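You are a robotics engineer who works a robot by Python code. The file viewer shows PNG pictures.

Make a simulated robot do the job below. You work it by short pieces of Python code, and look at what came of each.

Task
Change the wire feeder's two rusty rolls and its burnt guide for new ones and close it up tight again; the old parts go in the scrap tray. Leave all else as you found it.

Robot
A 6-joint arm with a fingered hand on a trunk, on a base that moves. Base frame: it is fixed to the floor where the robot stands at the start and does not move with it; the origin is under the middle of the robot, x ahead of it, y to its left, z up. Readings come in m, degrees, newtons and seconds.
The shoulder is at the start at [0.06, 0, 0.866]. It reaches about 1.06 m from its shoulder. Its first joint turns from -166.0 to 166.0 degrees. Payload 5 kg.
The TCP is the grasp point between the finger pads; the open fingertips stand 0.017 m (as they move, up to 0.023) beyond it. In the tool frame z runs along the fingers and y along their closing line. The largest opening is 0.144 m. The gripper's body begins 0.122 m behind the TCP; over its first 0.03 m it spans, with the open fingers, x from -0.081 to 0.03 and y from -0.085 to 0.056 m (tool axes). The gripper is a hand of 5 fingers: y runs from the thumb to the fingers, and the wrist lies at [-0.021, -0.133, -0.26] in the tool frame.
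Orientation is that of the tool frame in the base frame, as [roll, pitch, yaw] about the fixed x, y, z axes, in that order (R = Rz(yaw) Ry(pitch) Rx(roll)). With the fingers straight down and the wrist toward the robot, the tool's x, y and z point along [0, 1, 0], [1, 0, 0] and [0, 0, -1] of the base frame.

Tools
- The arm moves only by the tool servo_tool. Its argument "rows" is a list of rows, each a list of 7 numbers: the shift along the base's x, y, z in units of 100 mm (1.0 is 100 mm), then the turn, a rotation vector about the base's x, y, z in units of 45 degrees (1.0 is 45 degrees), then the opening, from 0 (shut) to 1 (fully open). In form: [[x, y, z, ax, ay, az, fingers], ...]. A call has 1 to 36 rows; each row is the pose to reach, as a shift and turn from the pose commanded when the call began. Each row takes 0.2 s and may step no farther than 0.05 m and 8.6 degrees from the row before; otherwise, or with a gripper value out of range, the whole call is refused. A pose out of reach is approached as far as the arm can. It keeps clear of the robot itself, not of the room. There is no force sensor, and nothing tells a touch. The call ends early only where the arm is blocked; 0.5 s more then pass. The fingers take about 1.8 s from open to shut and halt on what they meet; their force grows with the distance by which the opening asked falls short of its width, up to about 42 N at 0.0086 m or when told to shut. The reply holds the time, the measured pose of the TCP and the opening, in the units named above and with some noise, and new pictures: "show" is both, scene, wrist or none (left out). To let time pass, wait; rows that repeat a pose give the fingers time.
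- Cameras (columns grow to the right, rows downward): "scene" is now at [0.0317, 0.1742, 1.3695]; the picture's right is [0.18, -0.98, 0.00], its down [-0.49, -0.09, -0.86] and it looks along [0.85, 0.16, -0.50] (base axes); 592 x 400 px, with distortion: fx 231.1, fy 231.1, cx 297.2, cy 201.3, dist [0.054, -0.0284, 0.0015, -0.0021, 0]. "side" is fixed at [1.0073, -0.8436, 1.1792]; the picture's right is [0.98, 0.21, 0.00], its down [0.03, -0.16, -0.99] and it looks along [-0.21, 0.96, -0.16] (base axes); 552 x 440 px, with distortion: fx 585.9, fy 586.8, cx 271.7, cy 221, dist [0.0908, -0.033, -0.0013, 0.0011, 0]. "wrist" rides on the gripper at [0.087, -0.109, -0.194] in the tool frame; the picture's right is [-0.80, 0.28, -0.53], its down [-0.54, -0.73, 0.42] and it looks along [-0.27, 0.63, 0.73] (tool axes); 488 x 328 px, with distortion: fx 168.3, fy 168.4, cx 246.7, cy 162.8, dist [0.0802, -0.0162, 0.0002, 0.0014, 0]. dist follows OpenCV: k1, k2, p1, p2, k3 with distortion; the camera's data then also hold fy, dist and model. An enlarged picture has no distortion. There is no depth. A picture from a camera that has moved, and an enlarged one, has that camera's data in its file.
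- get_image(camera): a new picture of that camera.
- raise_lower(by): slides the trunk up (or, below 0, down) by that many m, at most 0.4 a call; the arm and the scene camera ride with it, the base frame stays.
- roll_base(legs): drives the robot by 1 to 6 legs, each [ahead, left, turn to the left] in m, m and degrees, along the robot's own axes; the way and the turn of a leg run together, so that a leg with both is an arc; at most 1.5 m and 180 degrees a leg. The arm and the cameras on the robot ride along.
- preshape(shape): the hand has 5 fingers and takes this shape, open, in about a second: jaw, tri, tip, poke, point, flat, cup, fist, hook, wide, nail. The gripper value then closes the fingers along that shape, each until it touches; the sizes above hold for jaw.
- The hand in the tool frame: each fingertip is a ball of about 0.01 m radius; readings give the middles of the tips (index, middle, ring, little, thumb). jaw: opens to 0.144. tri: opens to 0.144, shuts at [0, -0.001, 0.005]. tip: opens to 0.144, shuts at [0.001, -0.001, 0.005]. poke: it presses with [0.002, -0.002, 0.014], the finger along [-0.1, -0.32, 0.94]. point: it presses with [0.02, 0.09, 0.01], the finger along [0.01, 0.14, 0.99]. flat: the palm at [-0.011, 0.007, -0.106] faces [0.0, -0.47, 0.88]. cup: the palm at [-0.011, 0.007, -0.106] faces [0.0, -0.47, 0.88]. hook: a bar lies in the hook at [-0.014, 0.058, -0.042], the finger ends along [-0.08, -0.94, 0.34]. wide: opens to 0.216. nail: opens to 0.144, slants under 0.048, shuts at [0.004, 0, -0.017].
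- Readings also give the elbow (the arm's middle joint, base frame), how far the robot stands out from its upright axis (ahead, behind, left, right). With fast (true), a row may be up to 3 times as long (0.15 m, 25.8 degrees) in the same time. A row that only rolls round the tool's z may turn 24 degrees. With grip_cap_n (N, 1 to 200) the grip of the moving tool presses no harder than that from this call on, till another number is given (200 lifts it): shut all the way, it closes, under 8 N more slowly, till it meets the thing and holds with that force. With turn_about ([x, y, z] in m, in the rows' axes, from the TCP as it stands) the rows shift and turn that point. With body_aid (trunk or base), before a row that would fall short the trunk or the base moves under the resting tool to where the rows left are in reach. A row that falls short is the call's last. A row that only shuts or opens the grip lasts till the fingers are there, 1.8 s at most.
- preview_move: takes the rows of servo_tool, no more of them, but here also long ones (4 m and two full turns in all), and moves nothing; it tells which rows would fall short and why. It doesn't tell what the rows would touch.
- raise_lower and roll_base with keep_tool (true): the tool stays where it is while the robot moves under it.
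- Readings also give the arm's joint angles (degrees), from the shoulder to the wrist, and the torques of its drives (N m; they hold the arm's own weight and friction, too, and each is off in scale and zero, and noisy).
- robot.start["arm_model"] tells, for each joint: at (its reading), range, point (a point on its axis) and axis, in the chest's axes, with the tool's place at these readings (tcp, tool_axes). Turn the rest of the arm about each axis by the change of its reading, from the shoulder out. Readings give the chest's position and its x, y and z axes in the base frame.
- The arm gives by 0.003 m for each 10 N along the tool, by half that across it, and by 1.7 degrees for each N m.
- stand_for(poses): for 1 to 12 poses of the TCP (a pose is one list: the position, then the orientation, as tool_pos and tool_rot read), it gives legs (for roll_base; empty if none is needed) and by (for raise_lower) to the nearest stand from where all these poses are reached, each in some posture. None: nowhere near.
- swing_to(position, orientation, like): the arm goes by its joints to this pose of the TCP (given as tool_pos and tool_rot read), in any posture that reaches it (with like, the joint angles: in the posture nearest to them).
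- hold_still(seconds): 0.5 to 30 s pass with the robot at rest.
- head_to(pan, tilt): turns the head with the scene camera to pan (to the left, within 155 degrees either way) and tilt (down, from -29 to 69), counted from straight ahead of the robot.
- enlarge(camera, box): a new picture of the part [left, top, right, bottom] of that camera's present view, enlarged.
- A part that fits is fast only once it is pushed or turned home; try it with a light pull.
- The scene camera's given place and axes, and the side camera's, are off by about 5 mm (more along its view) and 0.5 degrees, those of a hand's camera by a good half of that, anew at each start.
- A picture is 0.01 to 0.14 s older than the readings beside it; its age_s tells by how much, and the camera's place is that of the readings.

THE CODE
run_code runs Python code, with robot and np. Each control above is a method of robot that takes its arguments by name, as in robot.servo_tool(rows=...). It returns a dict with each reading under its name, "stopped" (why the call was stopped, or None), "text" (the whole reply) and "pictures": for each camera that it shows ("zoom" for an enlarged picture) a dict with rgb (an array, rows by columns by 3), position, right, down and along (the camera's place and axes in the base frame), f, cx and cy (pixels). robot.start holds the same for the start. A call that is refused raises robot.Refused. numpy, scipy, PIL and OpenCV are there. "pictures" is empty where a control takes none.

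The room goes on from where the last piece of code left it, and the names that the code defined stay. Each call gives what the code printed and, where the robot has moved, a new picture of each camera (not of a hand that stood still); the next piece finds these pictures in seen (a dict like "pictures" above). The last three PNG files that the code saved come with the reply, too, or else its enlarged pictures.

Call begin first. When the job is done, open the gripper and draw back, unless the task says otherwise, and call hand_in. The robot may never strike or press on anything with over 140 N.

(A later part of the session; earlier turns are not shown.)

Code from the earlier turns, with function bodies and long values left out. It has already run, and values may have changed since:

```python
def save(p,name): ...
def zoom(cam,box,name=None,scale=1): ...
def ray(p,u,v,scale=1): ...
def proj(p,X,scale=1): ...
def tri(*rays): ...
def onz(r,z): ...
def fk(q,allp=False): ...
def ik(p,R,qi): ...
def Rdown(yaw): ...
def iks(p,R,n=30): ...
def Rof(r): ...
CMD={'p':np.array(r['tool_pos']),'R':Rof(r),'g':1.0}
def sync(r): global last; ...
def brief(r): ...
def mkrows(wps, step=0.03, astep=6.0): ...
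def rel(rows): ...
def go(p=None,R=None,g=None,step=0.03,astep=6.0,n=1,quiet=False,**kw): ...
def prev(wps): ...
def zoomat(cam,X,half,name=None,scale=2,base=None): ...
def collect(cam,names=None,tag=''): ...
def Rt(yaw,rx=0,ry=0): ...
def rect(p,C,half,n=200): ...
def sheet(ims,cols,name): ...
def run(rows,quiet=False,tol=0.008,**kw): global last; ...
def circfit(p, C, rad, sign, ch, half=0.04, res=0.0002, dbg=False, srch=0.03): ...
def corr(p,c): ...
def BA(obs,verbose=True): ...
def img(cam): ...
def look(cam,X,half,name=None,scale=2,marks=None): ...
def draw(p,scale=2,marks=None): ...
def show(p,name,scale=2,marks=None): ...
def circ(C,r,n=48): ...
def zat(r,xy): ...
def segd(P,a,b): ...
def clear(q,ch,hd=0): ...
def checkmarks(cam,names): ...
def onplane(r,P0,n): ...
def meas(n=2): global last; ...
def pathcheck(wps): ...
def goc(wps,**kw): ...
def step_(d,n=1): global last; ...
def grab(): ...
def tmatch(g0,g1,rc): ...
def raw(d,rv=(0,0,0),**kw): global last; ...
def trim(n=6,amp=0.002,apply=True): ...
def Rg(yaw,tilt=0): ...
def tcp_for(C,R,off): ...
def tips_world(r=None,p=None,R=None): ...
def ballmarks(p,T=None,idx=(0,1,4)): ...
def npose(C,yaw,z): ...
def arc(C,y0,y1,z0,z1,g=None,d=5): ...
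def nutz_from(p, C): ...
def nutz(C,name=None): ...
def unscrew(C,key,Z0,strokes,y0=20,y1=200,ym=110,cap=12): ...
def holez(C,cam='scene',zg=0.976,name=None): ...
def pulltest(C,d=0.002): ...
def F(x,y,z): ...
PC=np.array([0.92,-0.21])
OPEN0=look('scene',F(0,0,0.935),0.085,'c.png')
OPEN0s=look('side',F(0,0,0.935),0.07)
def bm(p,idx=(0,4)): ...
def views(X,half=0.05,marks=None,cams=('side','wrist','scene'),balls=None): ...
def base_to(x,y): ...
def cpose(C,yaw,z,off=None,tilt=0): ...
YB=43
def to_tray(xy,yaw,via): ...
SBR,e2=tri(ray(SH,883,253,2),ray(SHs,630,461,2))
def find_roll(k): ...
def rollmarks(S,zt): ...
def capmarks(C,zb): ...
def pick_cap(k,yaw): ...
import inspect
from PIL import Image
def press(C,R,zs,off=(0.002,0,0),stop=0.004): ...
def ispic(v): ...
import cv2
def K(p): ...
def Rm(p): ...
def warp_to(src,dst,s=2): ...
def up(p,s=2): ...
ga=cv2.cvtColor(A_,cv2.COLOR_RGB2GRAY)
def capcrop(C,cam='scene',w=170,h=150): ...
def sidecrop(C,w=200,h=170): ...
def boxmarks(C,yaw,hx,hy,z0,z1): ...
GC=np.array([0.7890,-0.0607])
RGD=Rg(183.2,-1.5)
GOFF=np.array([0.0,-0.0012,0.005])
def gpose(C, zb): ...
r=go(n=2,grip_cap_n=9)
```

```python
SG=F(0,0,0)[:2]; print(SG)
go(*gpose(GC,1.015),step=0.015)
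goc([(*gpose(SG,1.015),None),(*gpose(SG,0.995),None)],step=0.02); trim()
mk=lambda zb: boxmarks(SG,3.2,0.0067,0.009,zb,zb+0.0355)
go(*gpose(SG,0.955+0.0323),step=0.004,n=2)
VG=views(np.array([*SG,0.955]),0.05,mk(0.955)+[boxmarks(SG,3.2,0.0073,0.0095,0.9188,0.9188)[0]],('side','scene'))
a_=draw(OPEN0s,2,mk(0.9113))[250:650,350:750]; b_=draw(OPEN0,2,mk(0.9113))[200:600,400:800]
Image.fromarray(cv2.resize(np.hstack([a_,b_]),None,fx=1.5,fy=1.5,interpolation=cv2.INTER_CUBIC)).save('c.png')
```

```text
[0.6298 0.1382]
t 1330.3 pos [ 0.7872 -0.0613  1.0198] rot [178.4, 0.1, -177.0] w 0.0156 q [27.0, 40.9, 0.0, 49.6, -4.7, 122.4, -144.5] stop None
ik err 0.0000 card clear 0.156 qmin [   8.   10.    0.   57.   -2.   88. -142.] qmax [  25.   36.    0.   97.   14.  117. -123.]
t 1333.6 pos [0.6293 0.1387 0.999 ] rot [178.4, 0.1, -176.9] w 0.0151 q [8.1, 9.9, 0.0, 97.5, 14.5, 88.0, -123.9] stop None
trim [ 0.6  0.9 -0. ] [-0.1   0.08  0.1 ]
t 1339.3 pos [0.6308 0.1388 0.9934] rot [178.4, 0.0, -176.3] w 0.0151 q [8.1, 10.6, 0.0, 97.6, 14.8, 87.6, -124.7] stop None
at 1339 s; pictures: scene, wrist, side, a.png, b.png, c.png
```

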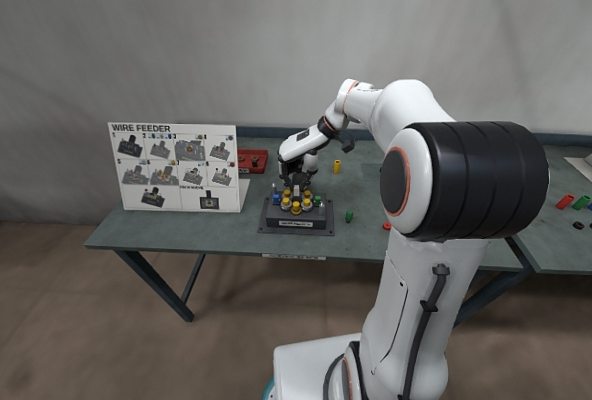

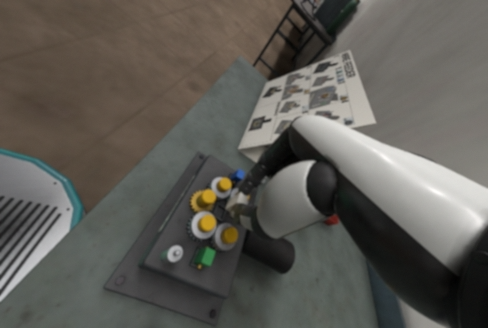

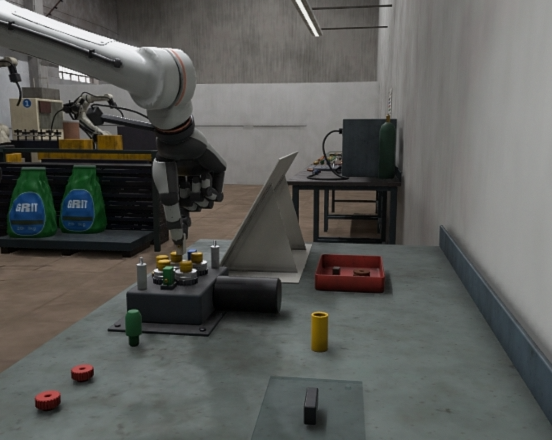

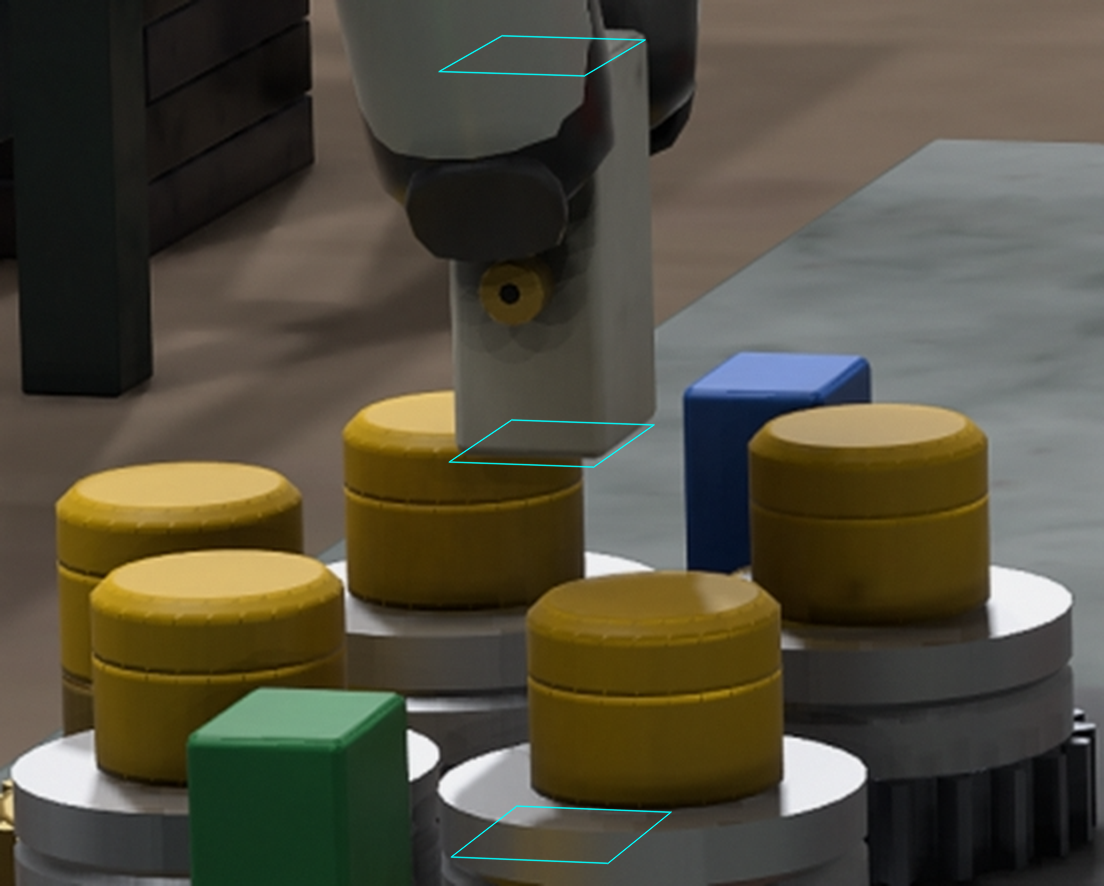

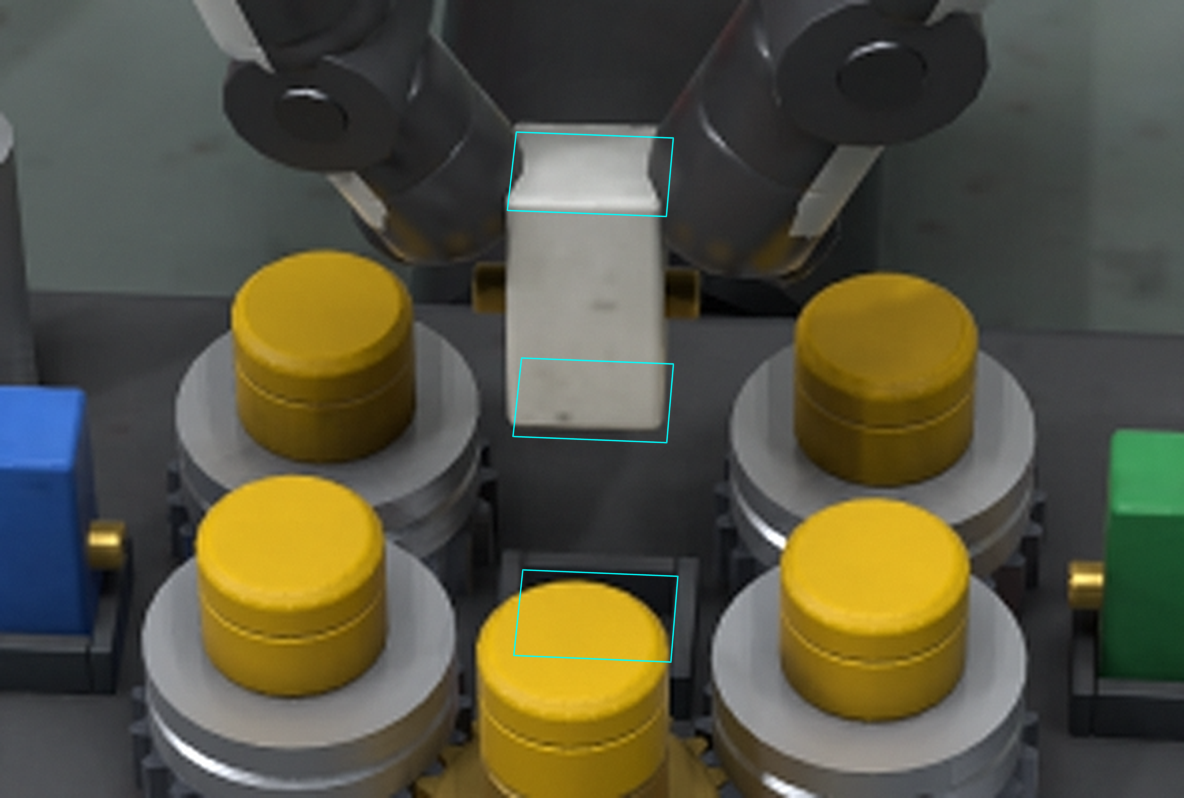

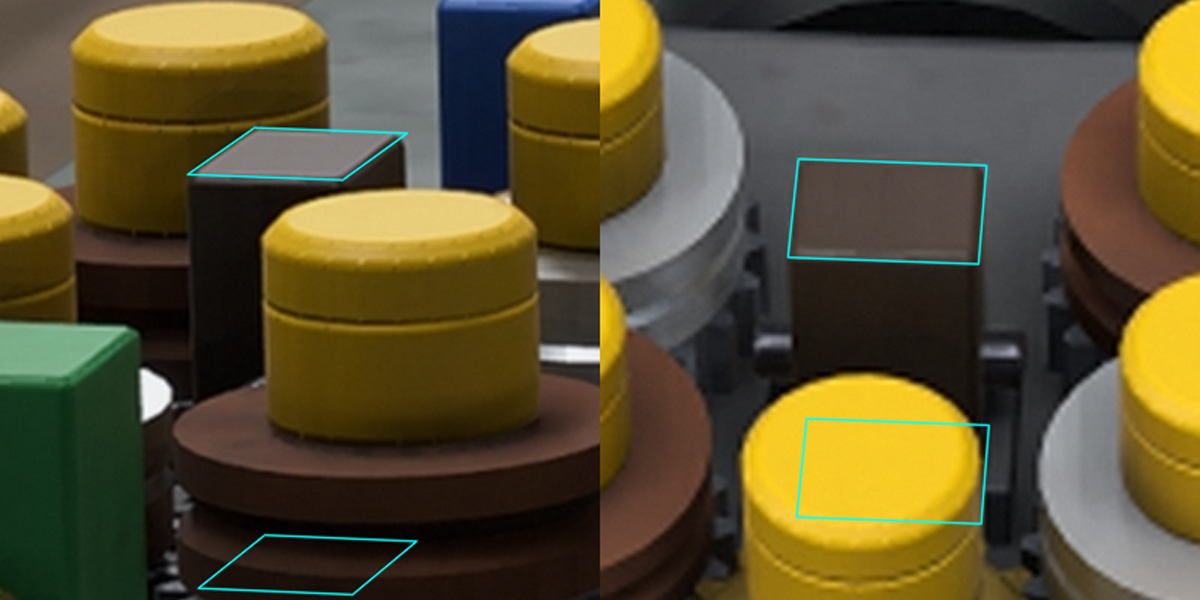

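```python
raw([-0.0001,-0.0005,-0.0005],rv=(0,0,np.radians(-1.2)))
for zb in (0.945,0.935,0.928,0.922):
    r=go(*gpose(SG,zb+0.0323),step=0.004,n=2,quiet=True); print(zb,((np.array(r['tool_pos'])-CMD['p'])*1e3).round(1),r['tool_rot'],r['joint torques'],r['grip_width'])
VG=views(np.array([*SG,0.94]),0.04,mk(0.922),('side','scene','wrist'))
```

```text
0.945 [ 0.7 -0.7 -0.9] [178.5, -0.2, -177.9] [-0.64, -23.57, 0.2, -15.31, 2.14, 1.37, 0.23] 0.0151
0.935 [1.  0.1 0.2] [178.5, -0.2, -177.9] [-0.52, -23.03, 0.14, -14.91, 2.19, 1.26, 0.12] 0.0151
0.928 [-1.2 -0.2 -0.4] [178.5, -0.1, -177.9] [-1.4, -23.09, -0.27, -14.62, 2.1, 1.27, 0.22] 0.0151
0.922 [ 0.8 -0.5 -0.1] [178.5, -0.1, -177.9] [-1.38, -23.35, 0.12, -14.96, 2.17, 1.3, 0.31] 0.0151
at 1344 s; pictures: scene, wrist, side, a.png, b.png, c.png
```

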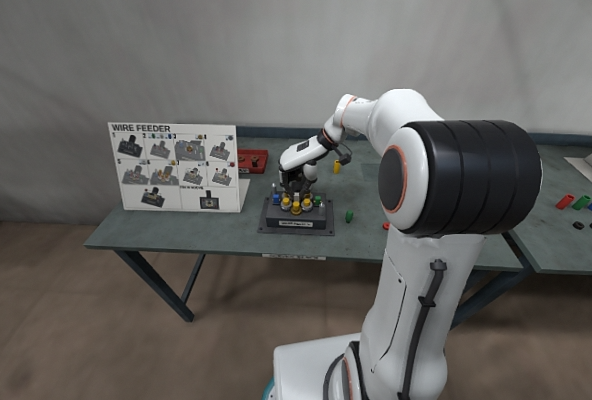

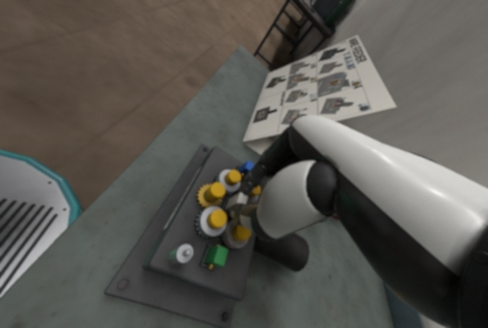

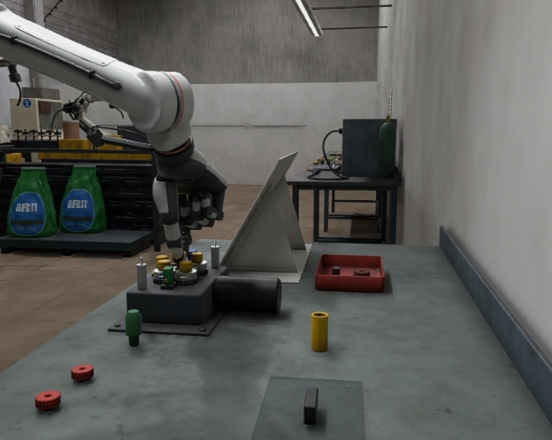

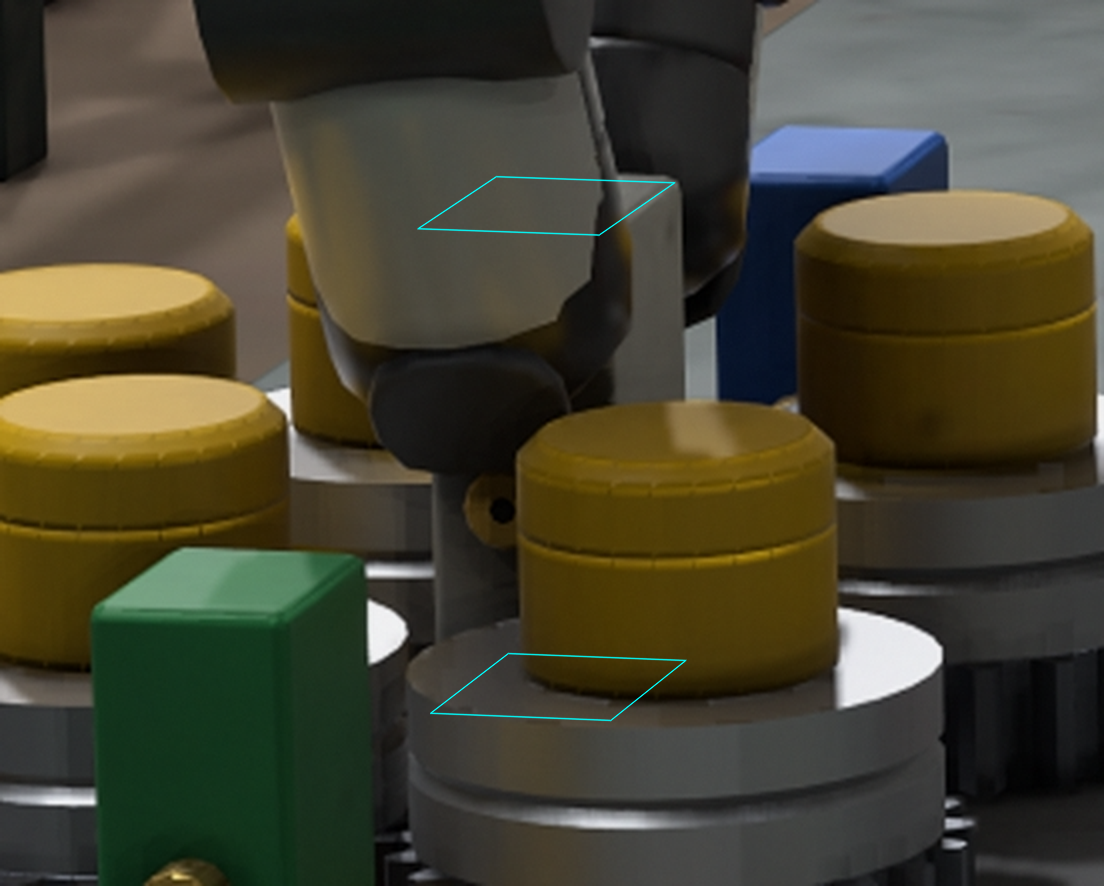

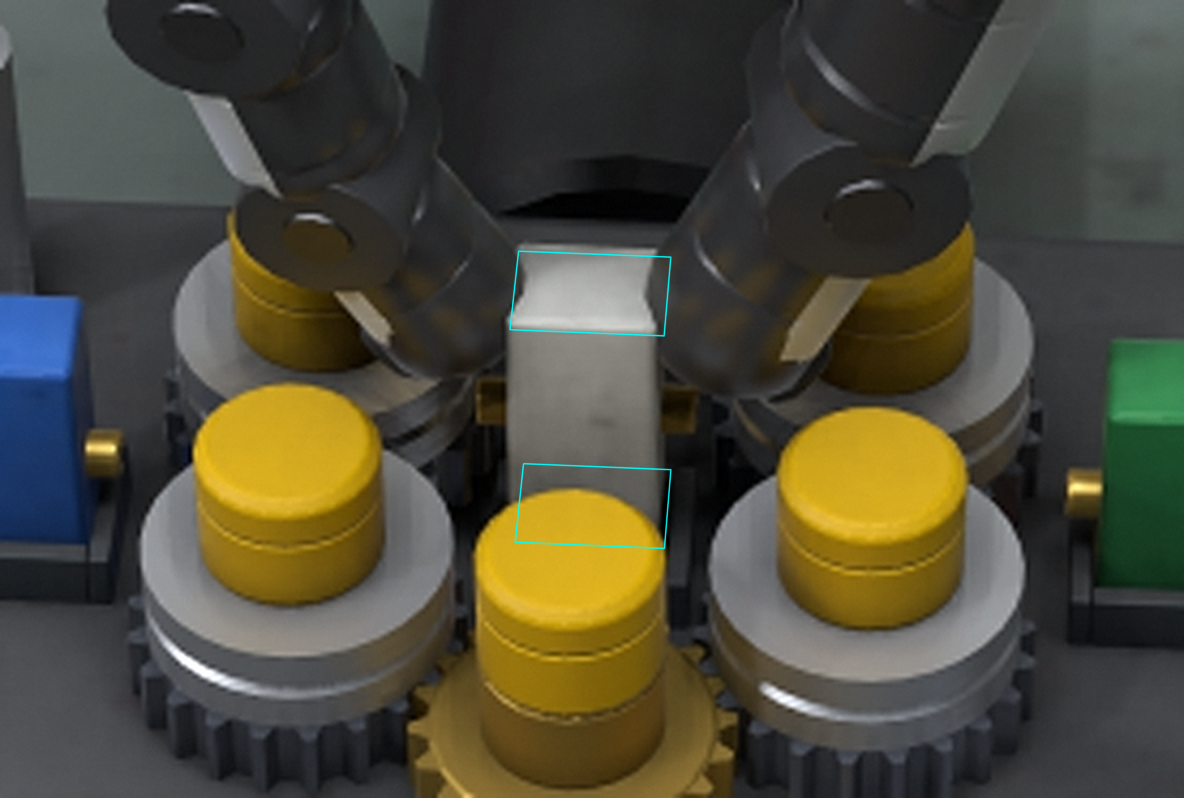

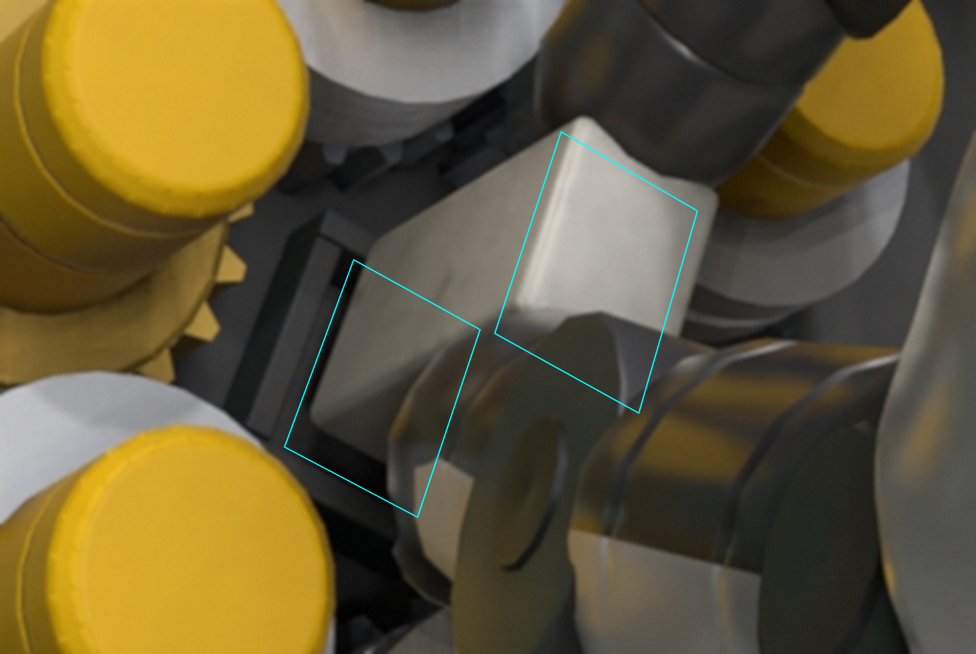

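```python
raw([-0.00025,-0.0005,0])
for zb in (0.920,0.918,0.916,0.914,0.9125,0.9113):
    r=go(*gpose(SG,zb+0.0323),step=0.004,n=2,quiet=True); e=(np.array(r['tool_pos'])-CMD['p']); print(zb,(e*1e3).round(1),r['tool_rot'],r['joint torques'],r['grip_width'])
    if e[2]>0.002: break
VG=views(np.array([*SG,0.94]),0.04,mk(0.9113),('side','scene','wrist'))
```

```text
0.92 [ 1.  -0.9  1.1] [178.5, -0.1, -177.9] [-0.17, -22.62, -0.07, -14.6, 2.14, 1.26, 0.16] 0.0151
0.918 [-0.3 -0.7 -0.4] [178.5, -0.2, -177.9] [-0.33, -23.65, -0.14, -15.41, 2.13, 1.25, 0.18] 0.0151
0.916 [-0.5  0.   0.3] [178.5, -0.1, -177.9] [-0.65, -22.96, 0.13, -14.6, 2.16, 1.24, 0.24] 0.0151
0.914 [ 0.7  0.  -0.4] [178.5, -0.2, -177.9] [-1.32, -22.74, -0.01, -14.95, 2.21, 1.26, 0.32] 0.0151
0.9125 [ 0.1 -0.2  0.6] [178.5, -0.2, -177.9] [-1.46, -23.45, -0.49, -14.84, 2.1, 1.37, 0.26] 0.0151
0.9113 [ 0.9 -1.  -0.6] [178.5, -0.1, -177.9] [-0.34, -22.28, 0.02, -14.7, 1.96, 1.25, 0.23] 0.0151
at 1348 s; pictures: scene, wrist, side, a.png, b.png, c.png
```

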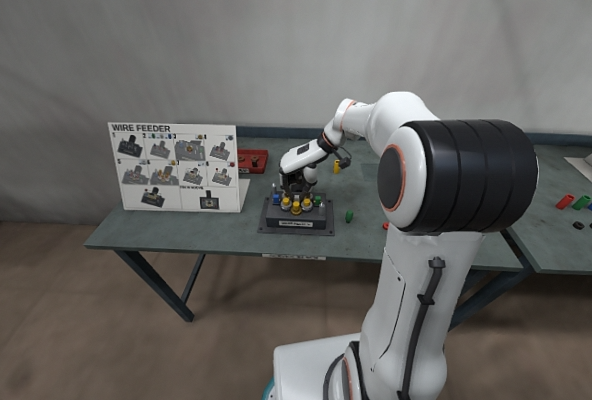

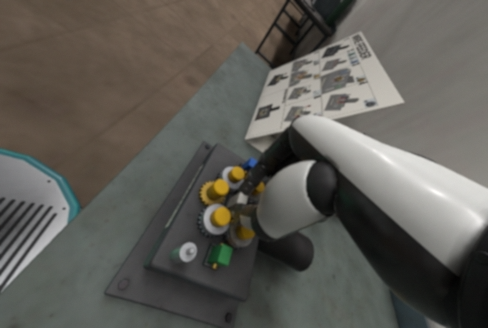

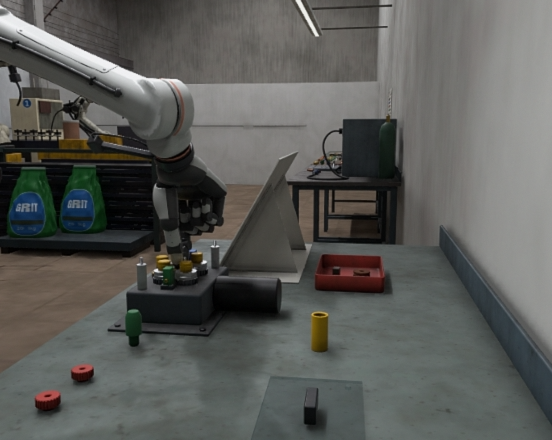

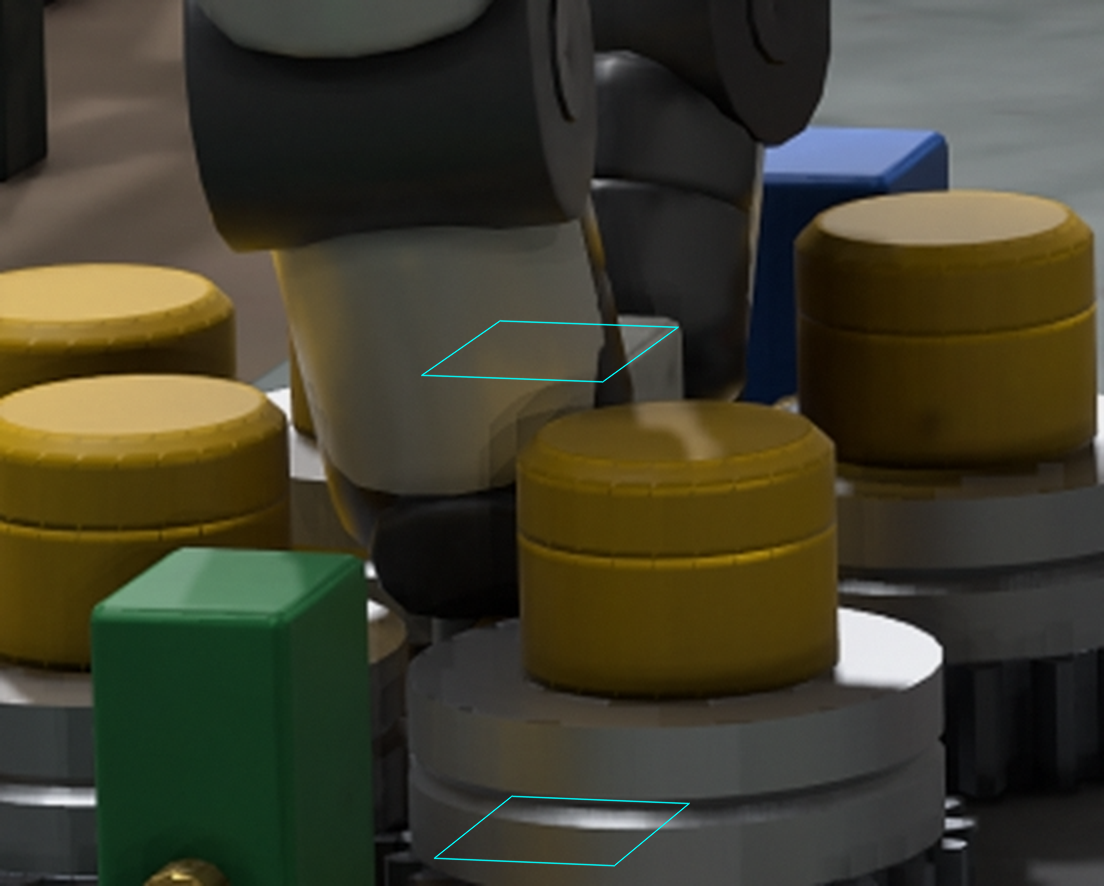

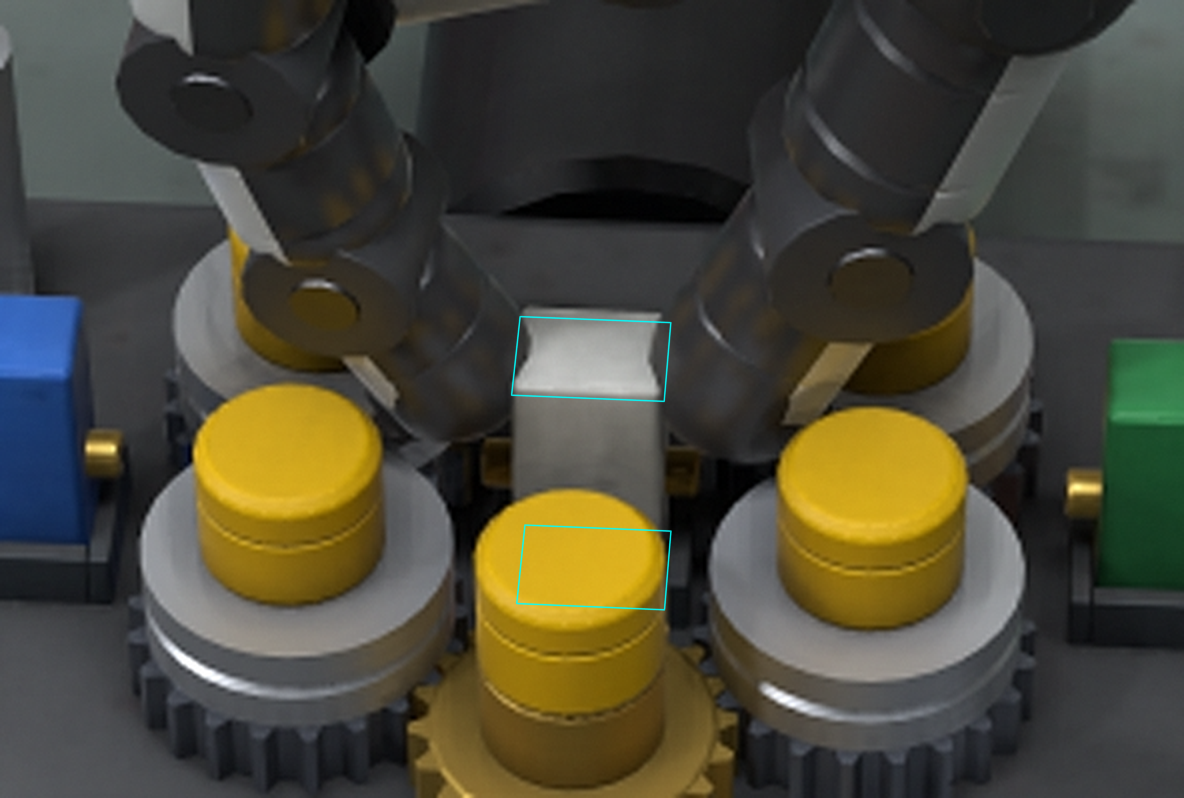

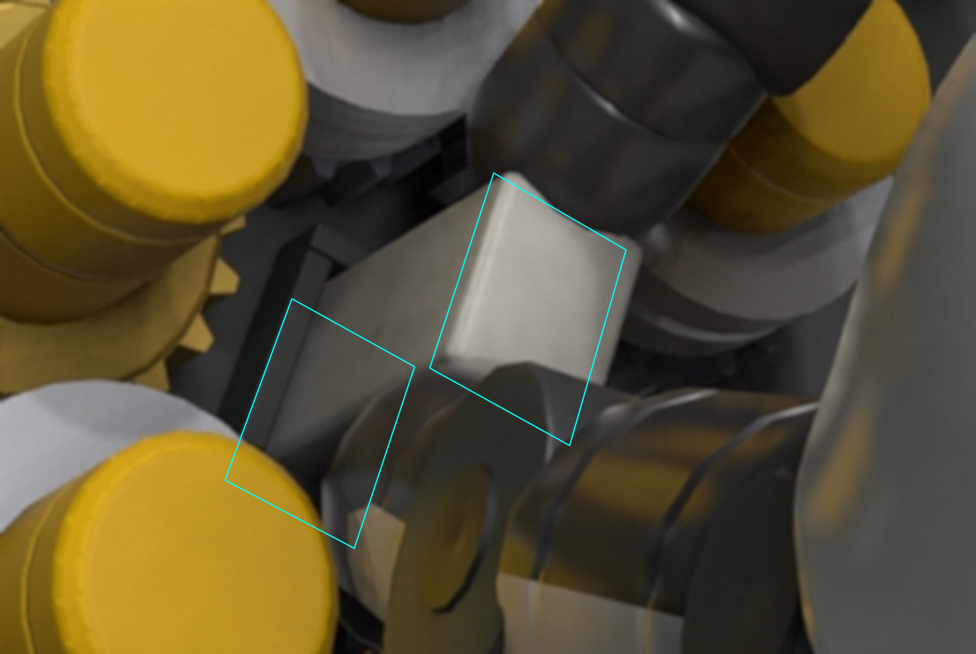

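```python
r=go(*gpose(SG,0.9105+0.0323),n=2); print(r['joint torques'])
r=go(g=0.165); r=go(n=1); print(r['joint torques'],r['fingertips'])
go(*gpose(SG,0.975),step=0.004)
look('side',np.array([*SG,0.94]),0.04,'a.png',marks=mk(0.9113))
r=go(g=0.0,grip_cap_n=10); r=go(n=2); print(r['fingertips'])
press(SG,RGD,[0.968,0.964,0.962,0.960,0.9585,0.957],off=(0.0005,-0.001,0),stop=0.004)
look('scene',np.array([*SG,0.94]),0.04,'b.png',marks=mk(0.9113))
go(*gpose(SG,0.995),step=0.005)
look('side',np.array([*SG,0.94]),0.04,'c.png',marks=mk(0.9113))
```

```text
t 1348.6 pos [0.6289 0.1376 0.9493] rot [178.5, -0.1, -177.8] w 0.0151 q [8.1, 11.9, 0.0, 102.3, 18.8, 80.8, -125.1] stop None
[-0.83, -22.14, -0.12, -13.9, 1.79, 1.28, 0.3]
t 1349.9 pos [0.6291 0.1381 0.9488] rot [178.5, -0.1, -177.8] w 0.0269 q [8.1, 11.9, 0.0, 102.3, 18.9, 80.8, -125.2] stop None
t 1350.5 pos [0.63   0.1397 0.9495] rot [178.5, -0.1, -177.8] w 0.025 q [8.1, 11.9, 0.0, 102.2, 18.8, 80.9, -125.1] stop None
[0.41, -20.89, -0.13, -12.6, 0.91, 0.98, 0.26] [[0.0009, 0.02, 0.0055], [-0.0121, -0.0039, -0.0836], [-0.0362, -0.006, -0.0925], [-0.0518, -0.0078, -0.1002], [-0.0011, -0.0201, 0.0037]]
t 1352.8 pos [0.6306 0.1387 0.9787] rot [178.5, -0.1, -177.9] w 0.0239 q [8.1, 10.6, 0.0, 99.5, 16.3, 84.8, -123.6] stop None
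t 1354.1 pos [0.6315 0.1382 0.9797] rot [178.5, -0.1, -177.9] w 0.0 q [8.2, 10.6, 0.0, 99.4, 16.3, 84.9, -123.6] stop None
t 1355.0 pos [0.6315 0.1382 0.9797] rot [178.5, -0.1, -177.9] w 0.0 q [8.2, 10.5, 0.0, 99.5, 16.3, 84.9, -123.6] stop None
[[0.0025, 0.0069, 0.006], [-0.012, -0.0043, -0.0799], [-0.0367, -0.0085, -0.0901], [-0.0522, -0.0092, -0.0984], [0.0004, -0.0103, 0.0039]]
z 0.9680 [ 0.9 -0.6  0.5] [-1.31, -23.08, -0.14, -14.83, 2.15, 1.25, 0.32] 0.0
z 0.9640 [-0.  -1.4  0.4] [-0.92, -23.28, -0.23, -14.58, 2.04, 1.25, 0.26] 0.0
z 0.9620 [-0.2 -0.9 -0.1] [-1.19, -22.71, 0.28, -14.86, 2.0, 1.18, 0.24] 0.0
z 0.9600 [ 0.8 -0.4  0.4] [-1.19, -20.89, 0.13, -13.87, 1.45, 1.06, 0.24] 0.0
z 0.9585 [ 0.7 -0.1  1.7] [-1.29, -19.77, -0.45, -12.26, 1.6, 0.86, 0.15] 0.0
z 0.9570 [ 1.3 -0.2  3.1] [-0.54, -19.43, 0.02, -12.73, 1.06, 0.46, 0.05] 0.0
t 1361.6 pos [0.6294 0.1401 0.9987] rot [178.4, -0.2, -178.0] w 0.0 q [8.1, 9.7, 0.0, 97.7, 14.9, 87.3, -122.7] stop None
at 1362 s; pictures: scene, wrist, side, a.png, b.png, c.png
```

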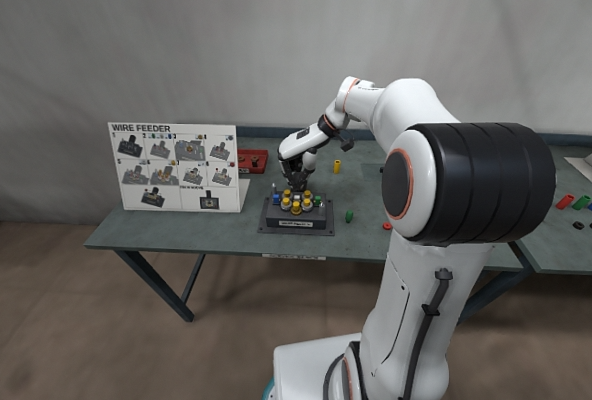

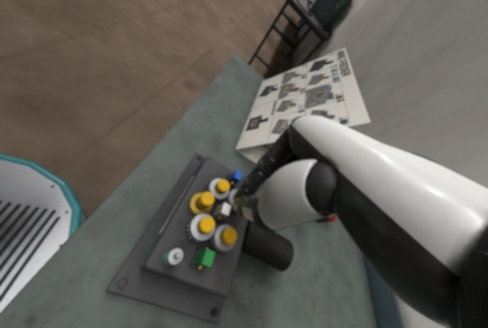

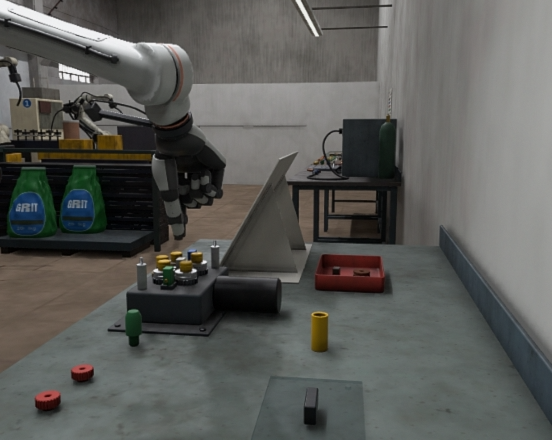

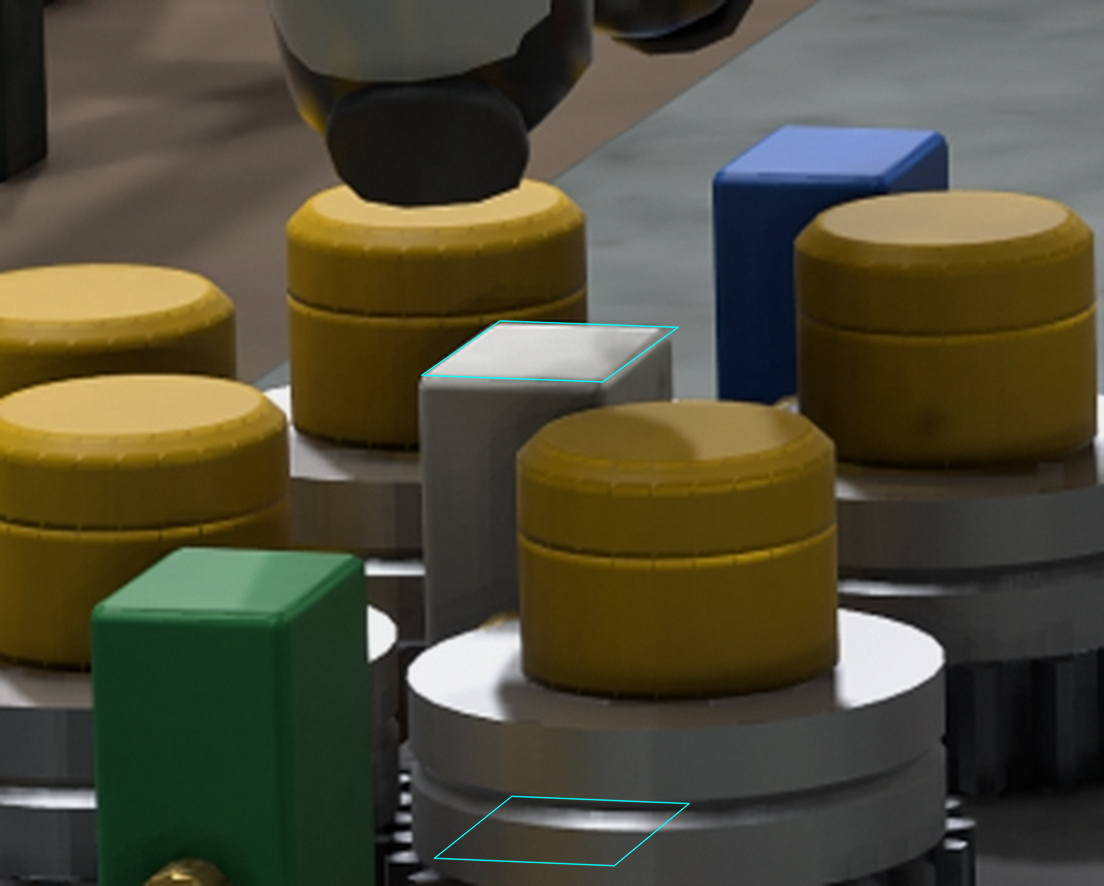

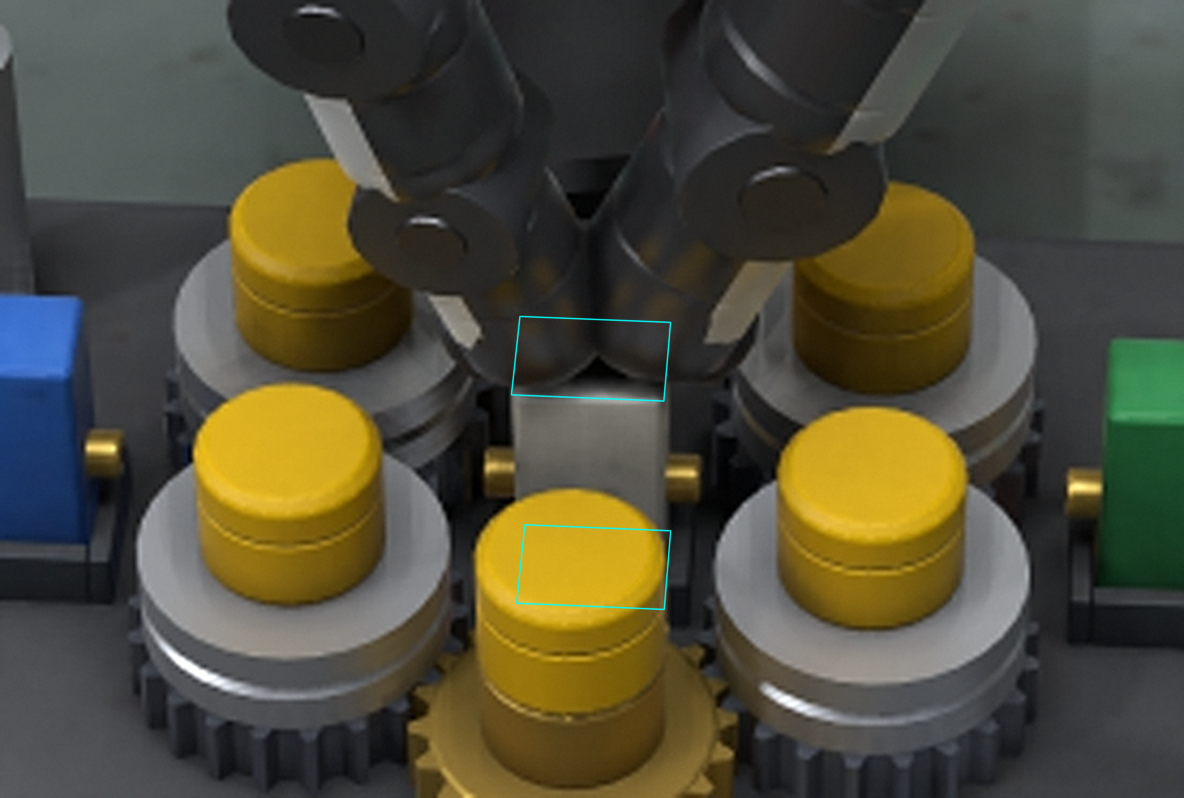

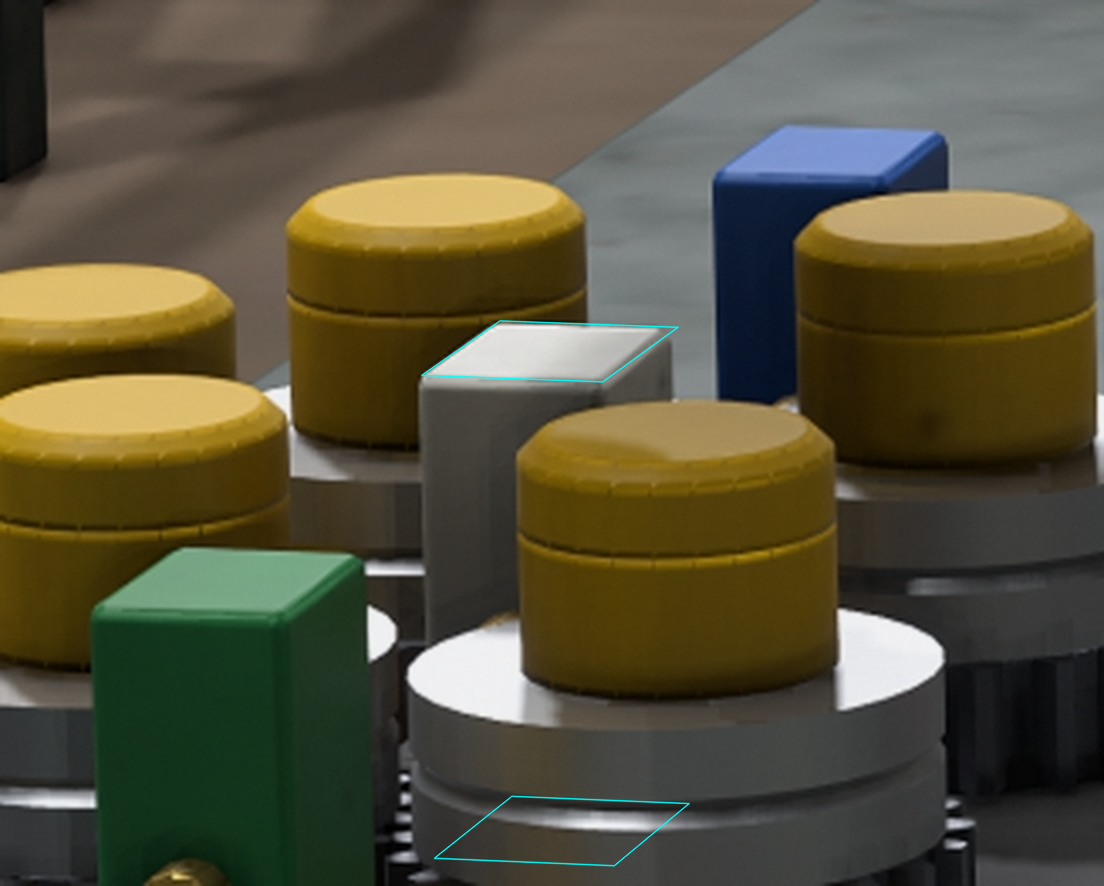

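```python
press(SG,RGD,[0.968,0.961,0.958,0.956,0.9545],off=(0.0005,-0.001,0),stop=0.0055)
go(*gpose(SG,1.02),step=0.008)
goc([(np.array([0.76,-0.05,1.03]),Rg(140),None),(np.array([0.90,-0.21,1.0]),Rg(93.2),None)])
now=look('side',F(0,0,0.935),276/4219*1.08)
B_=warp_to(now,OPEN0s);gb=cv2.cvtColor(B_,cv2.COLOR_RGB2GRAY)
Image.fromarray(B_).save('a.png')
M_=np.stack([ga,gb,gb],-1)[180:830,100:1000]; Image.fromarray(cv2.resize(np.clip(M_*1.5,0,255).astype(np.uint8),None,fx=1.4,fy=1.4,interpolation=cv2.INTER_CUBIC)).save('b.png')
look('scene',F(0,0,0.93),0.09,'c.png')
print(PC)
```

```text
z 0.9680 [ 0.9 -1.7 -1.8] [-0.92, -23.07, -0.17, -15.47, 2.07, 1.29, 0.17] 0.0
z 0.9610 [-0.2 -0.9  0.6] [-0.24, -23.04, 0.23, -14.83, 1.99, 1.32, 0.12] 0.0
z 0.9580 [ 1.  -0.7  2.8] [-1.24, -19.83, 0.15, -13.92, 1.7, 0.6, 0.14] 0.0
z 0.9560 [ 0.7 -0.6  4.7] [-1.31, -19.73, 0.0, -12.33, 1.54, 0.55, 0.11] 0.0
z 0.9545 [ 0.5 -0.9  6. ] [-0.5, -17.18, -0.16, -9.9, 0.66, 0.11, 0.04] 0.0
t 1368.1 pos [0.6298 0.1392 1.0257] rot [178.5, -0.1, -178.0] w 0.0 q [8.1, 9.1, 0.0, 94.9, 12.9, 90.7, -121.8] stop None
ik err 0.0000 card clear 0.179 qmin [  11.   10.    0.   65.    1.   56. -120.] qmax [ 31.  32.   0.  94.  15.  90. -41.]
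t 1372.9 pos [ 0.9006 -0.212   0.9993] rot [180.0, -0.1, 91.9] w 0.0 q [31.1, 32.0, 0.0, 65.9, 0.0, 55.1, -39.3] stop None
[ 0.92 -0.21]
at 1373 s; pictures: scene, wrist, side, a.png, b.png, c.png
```

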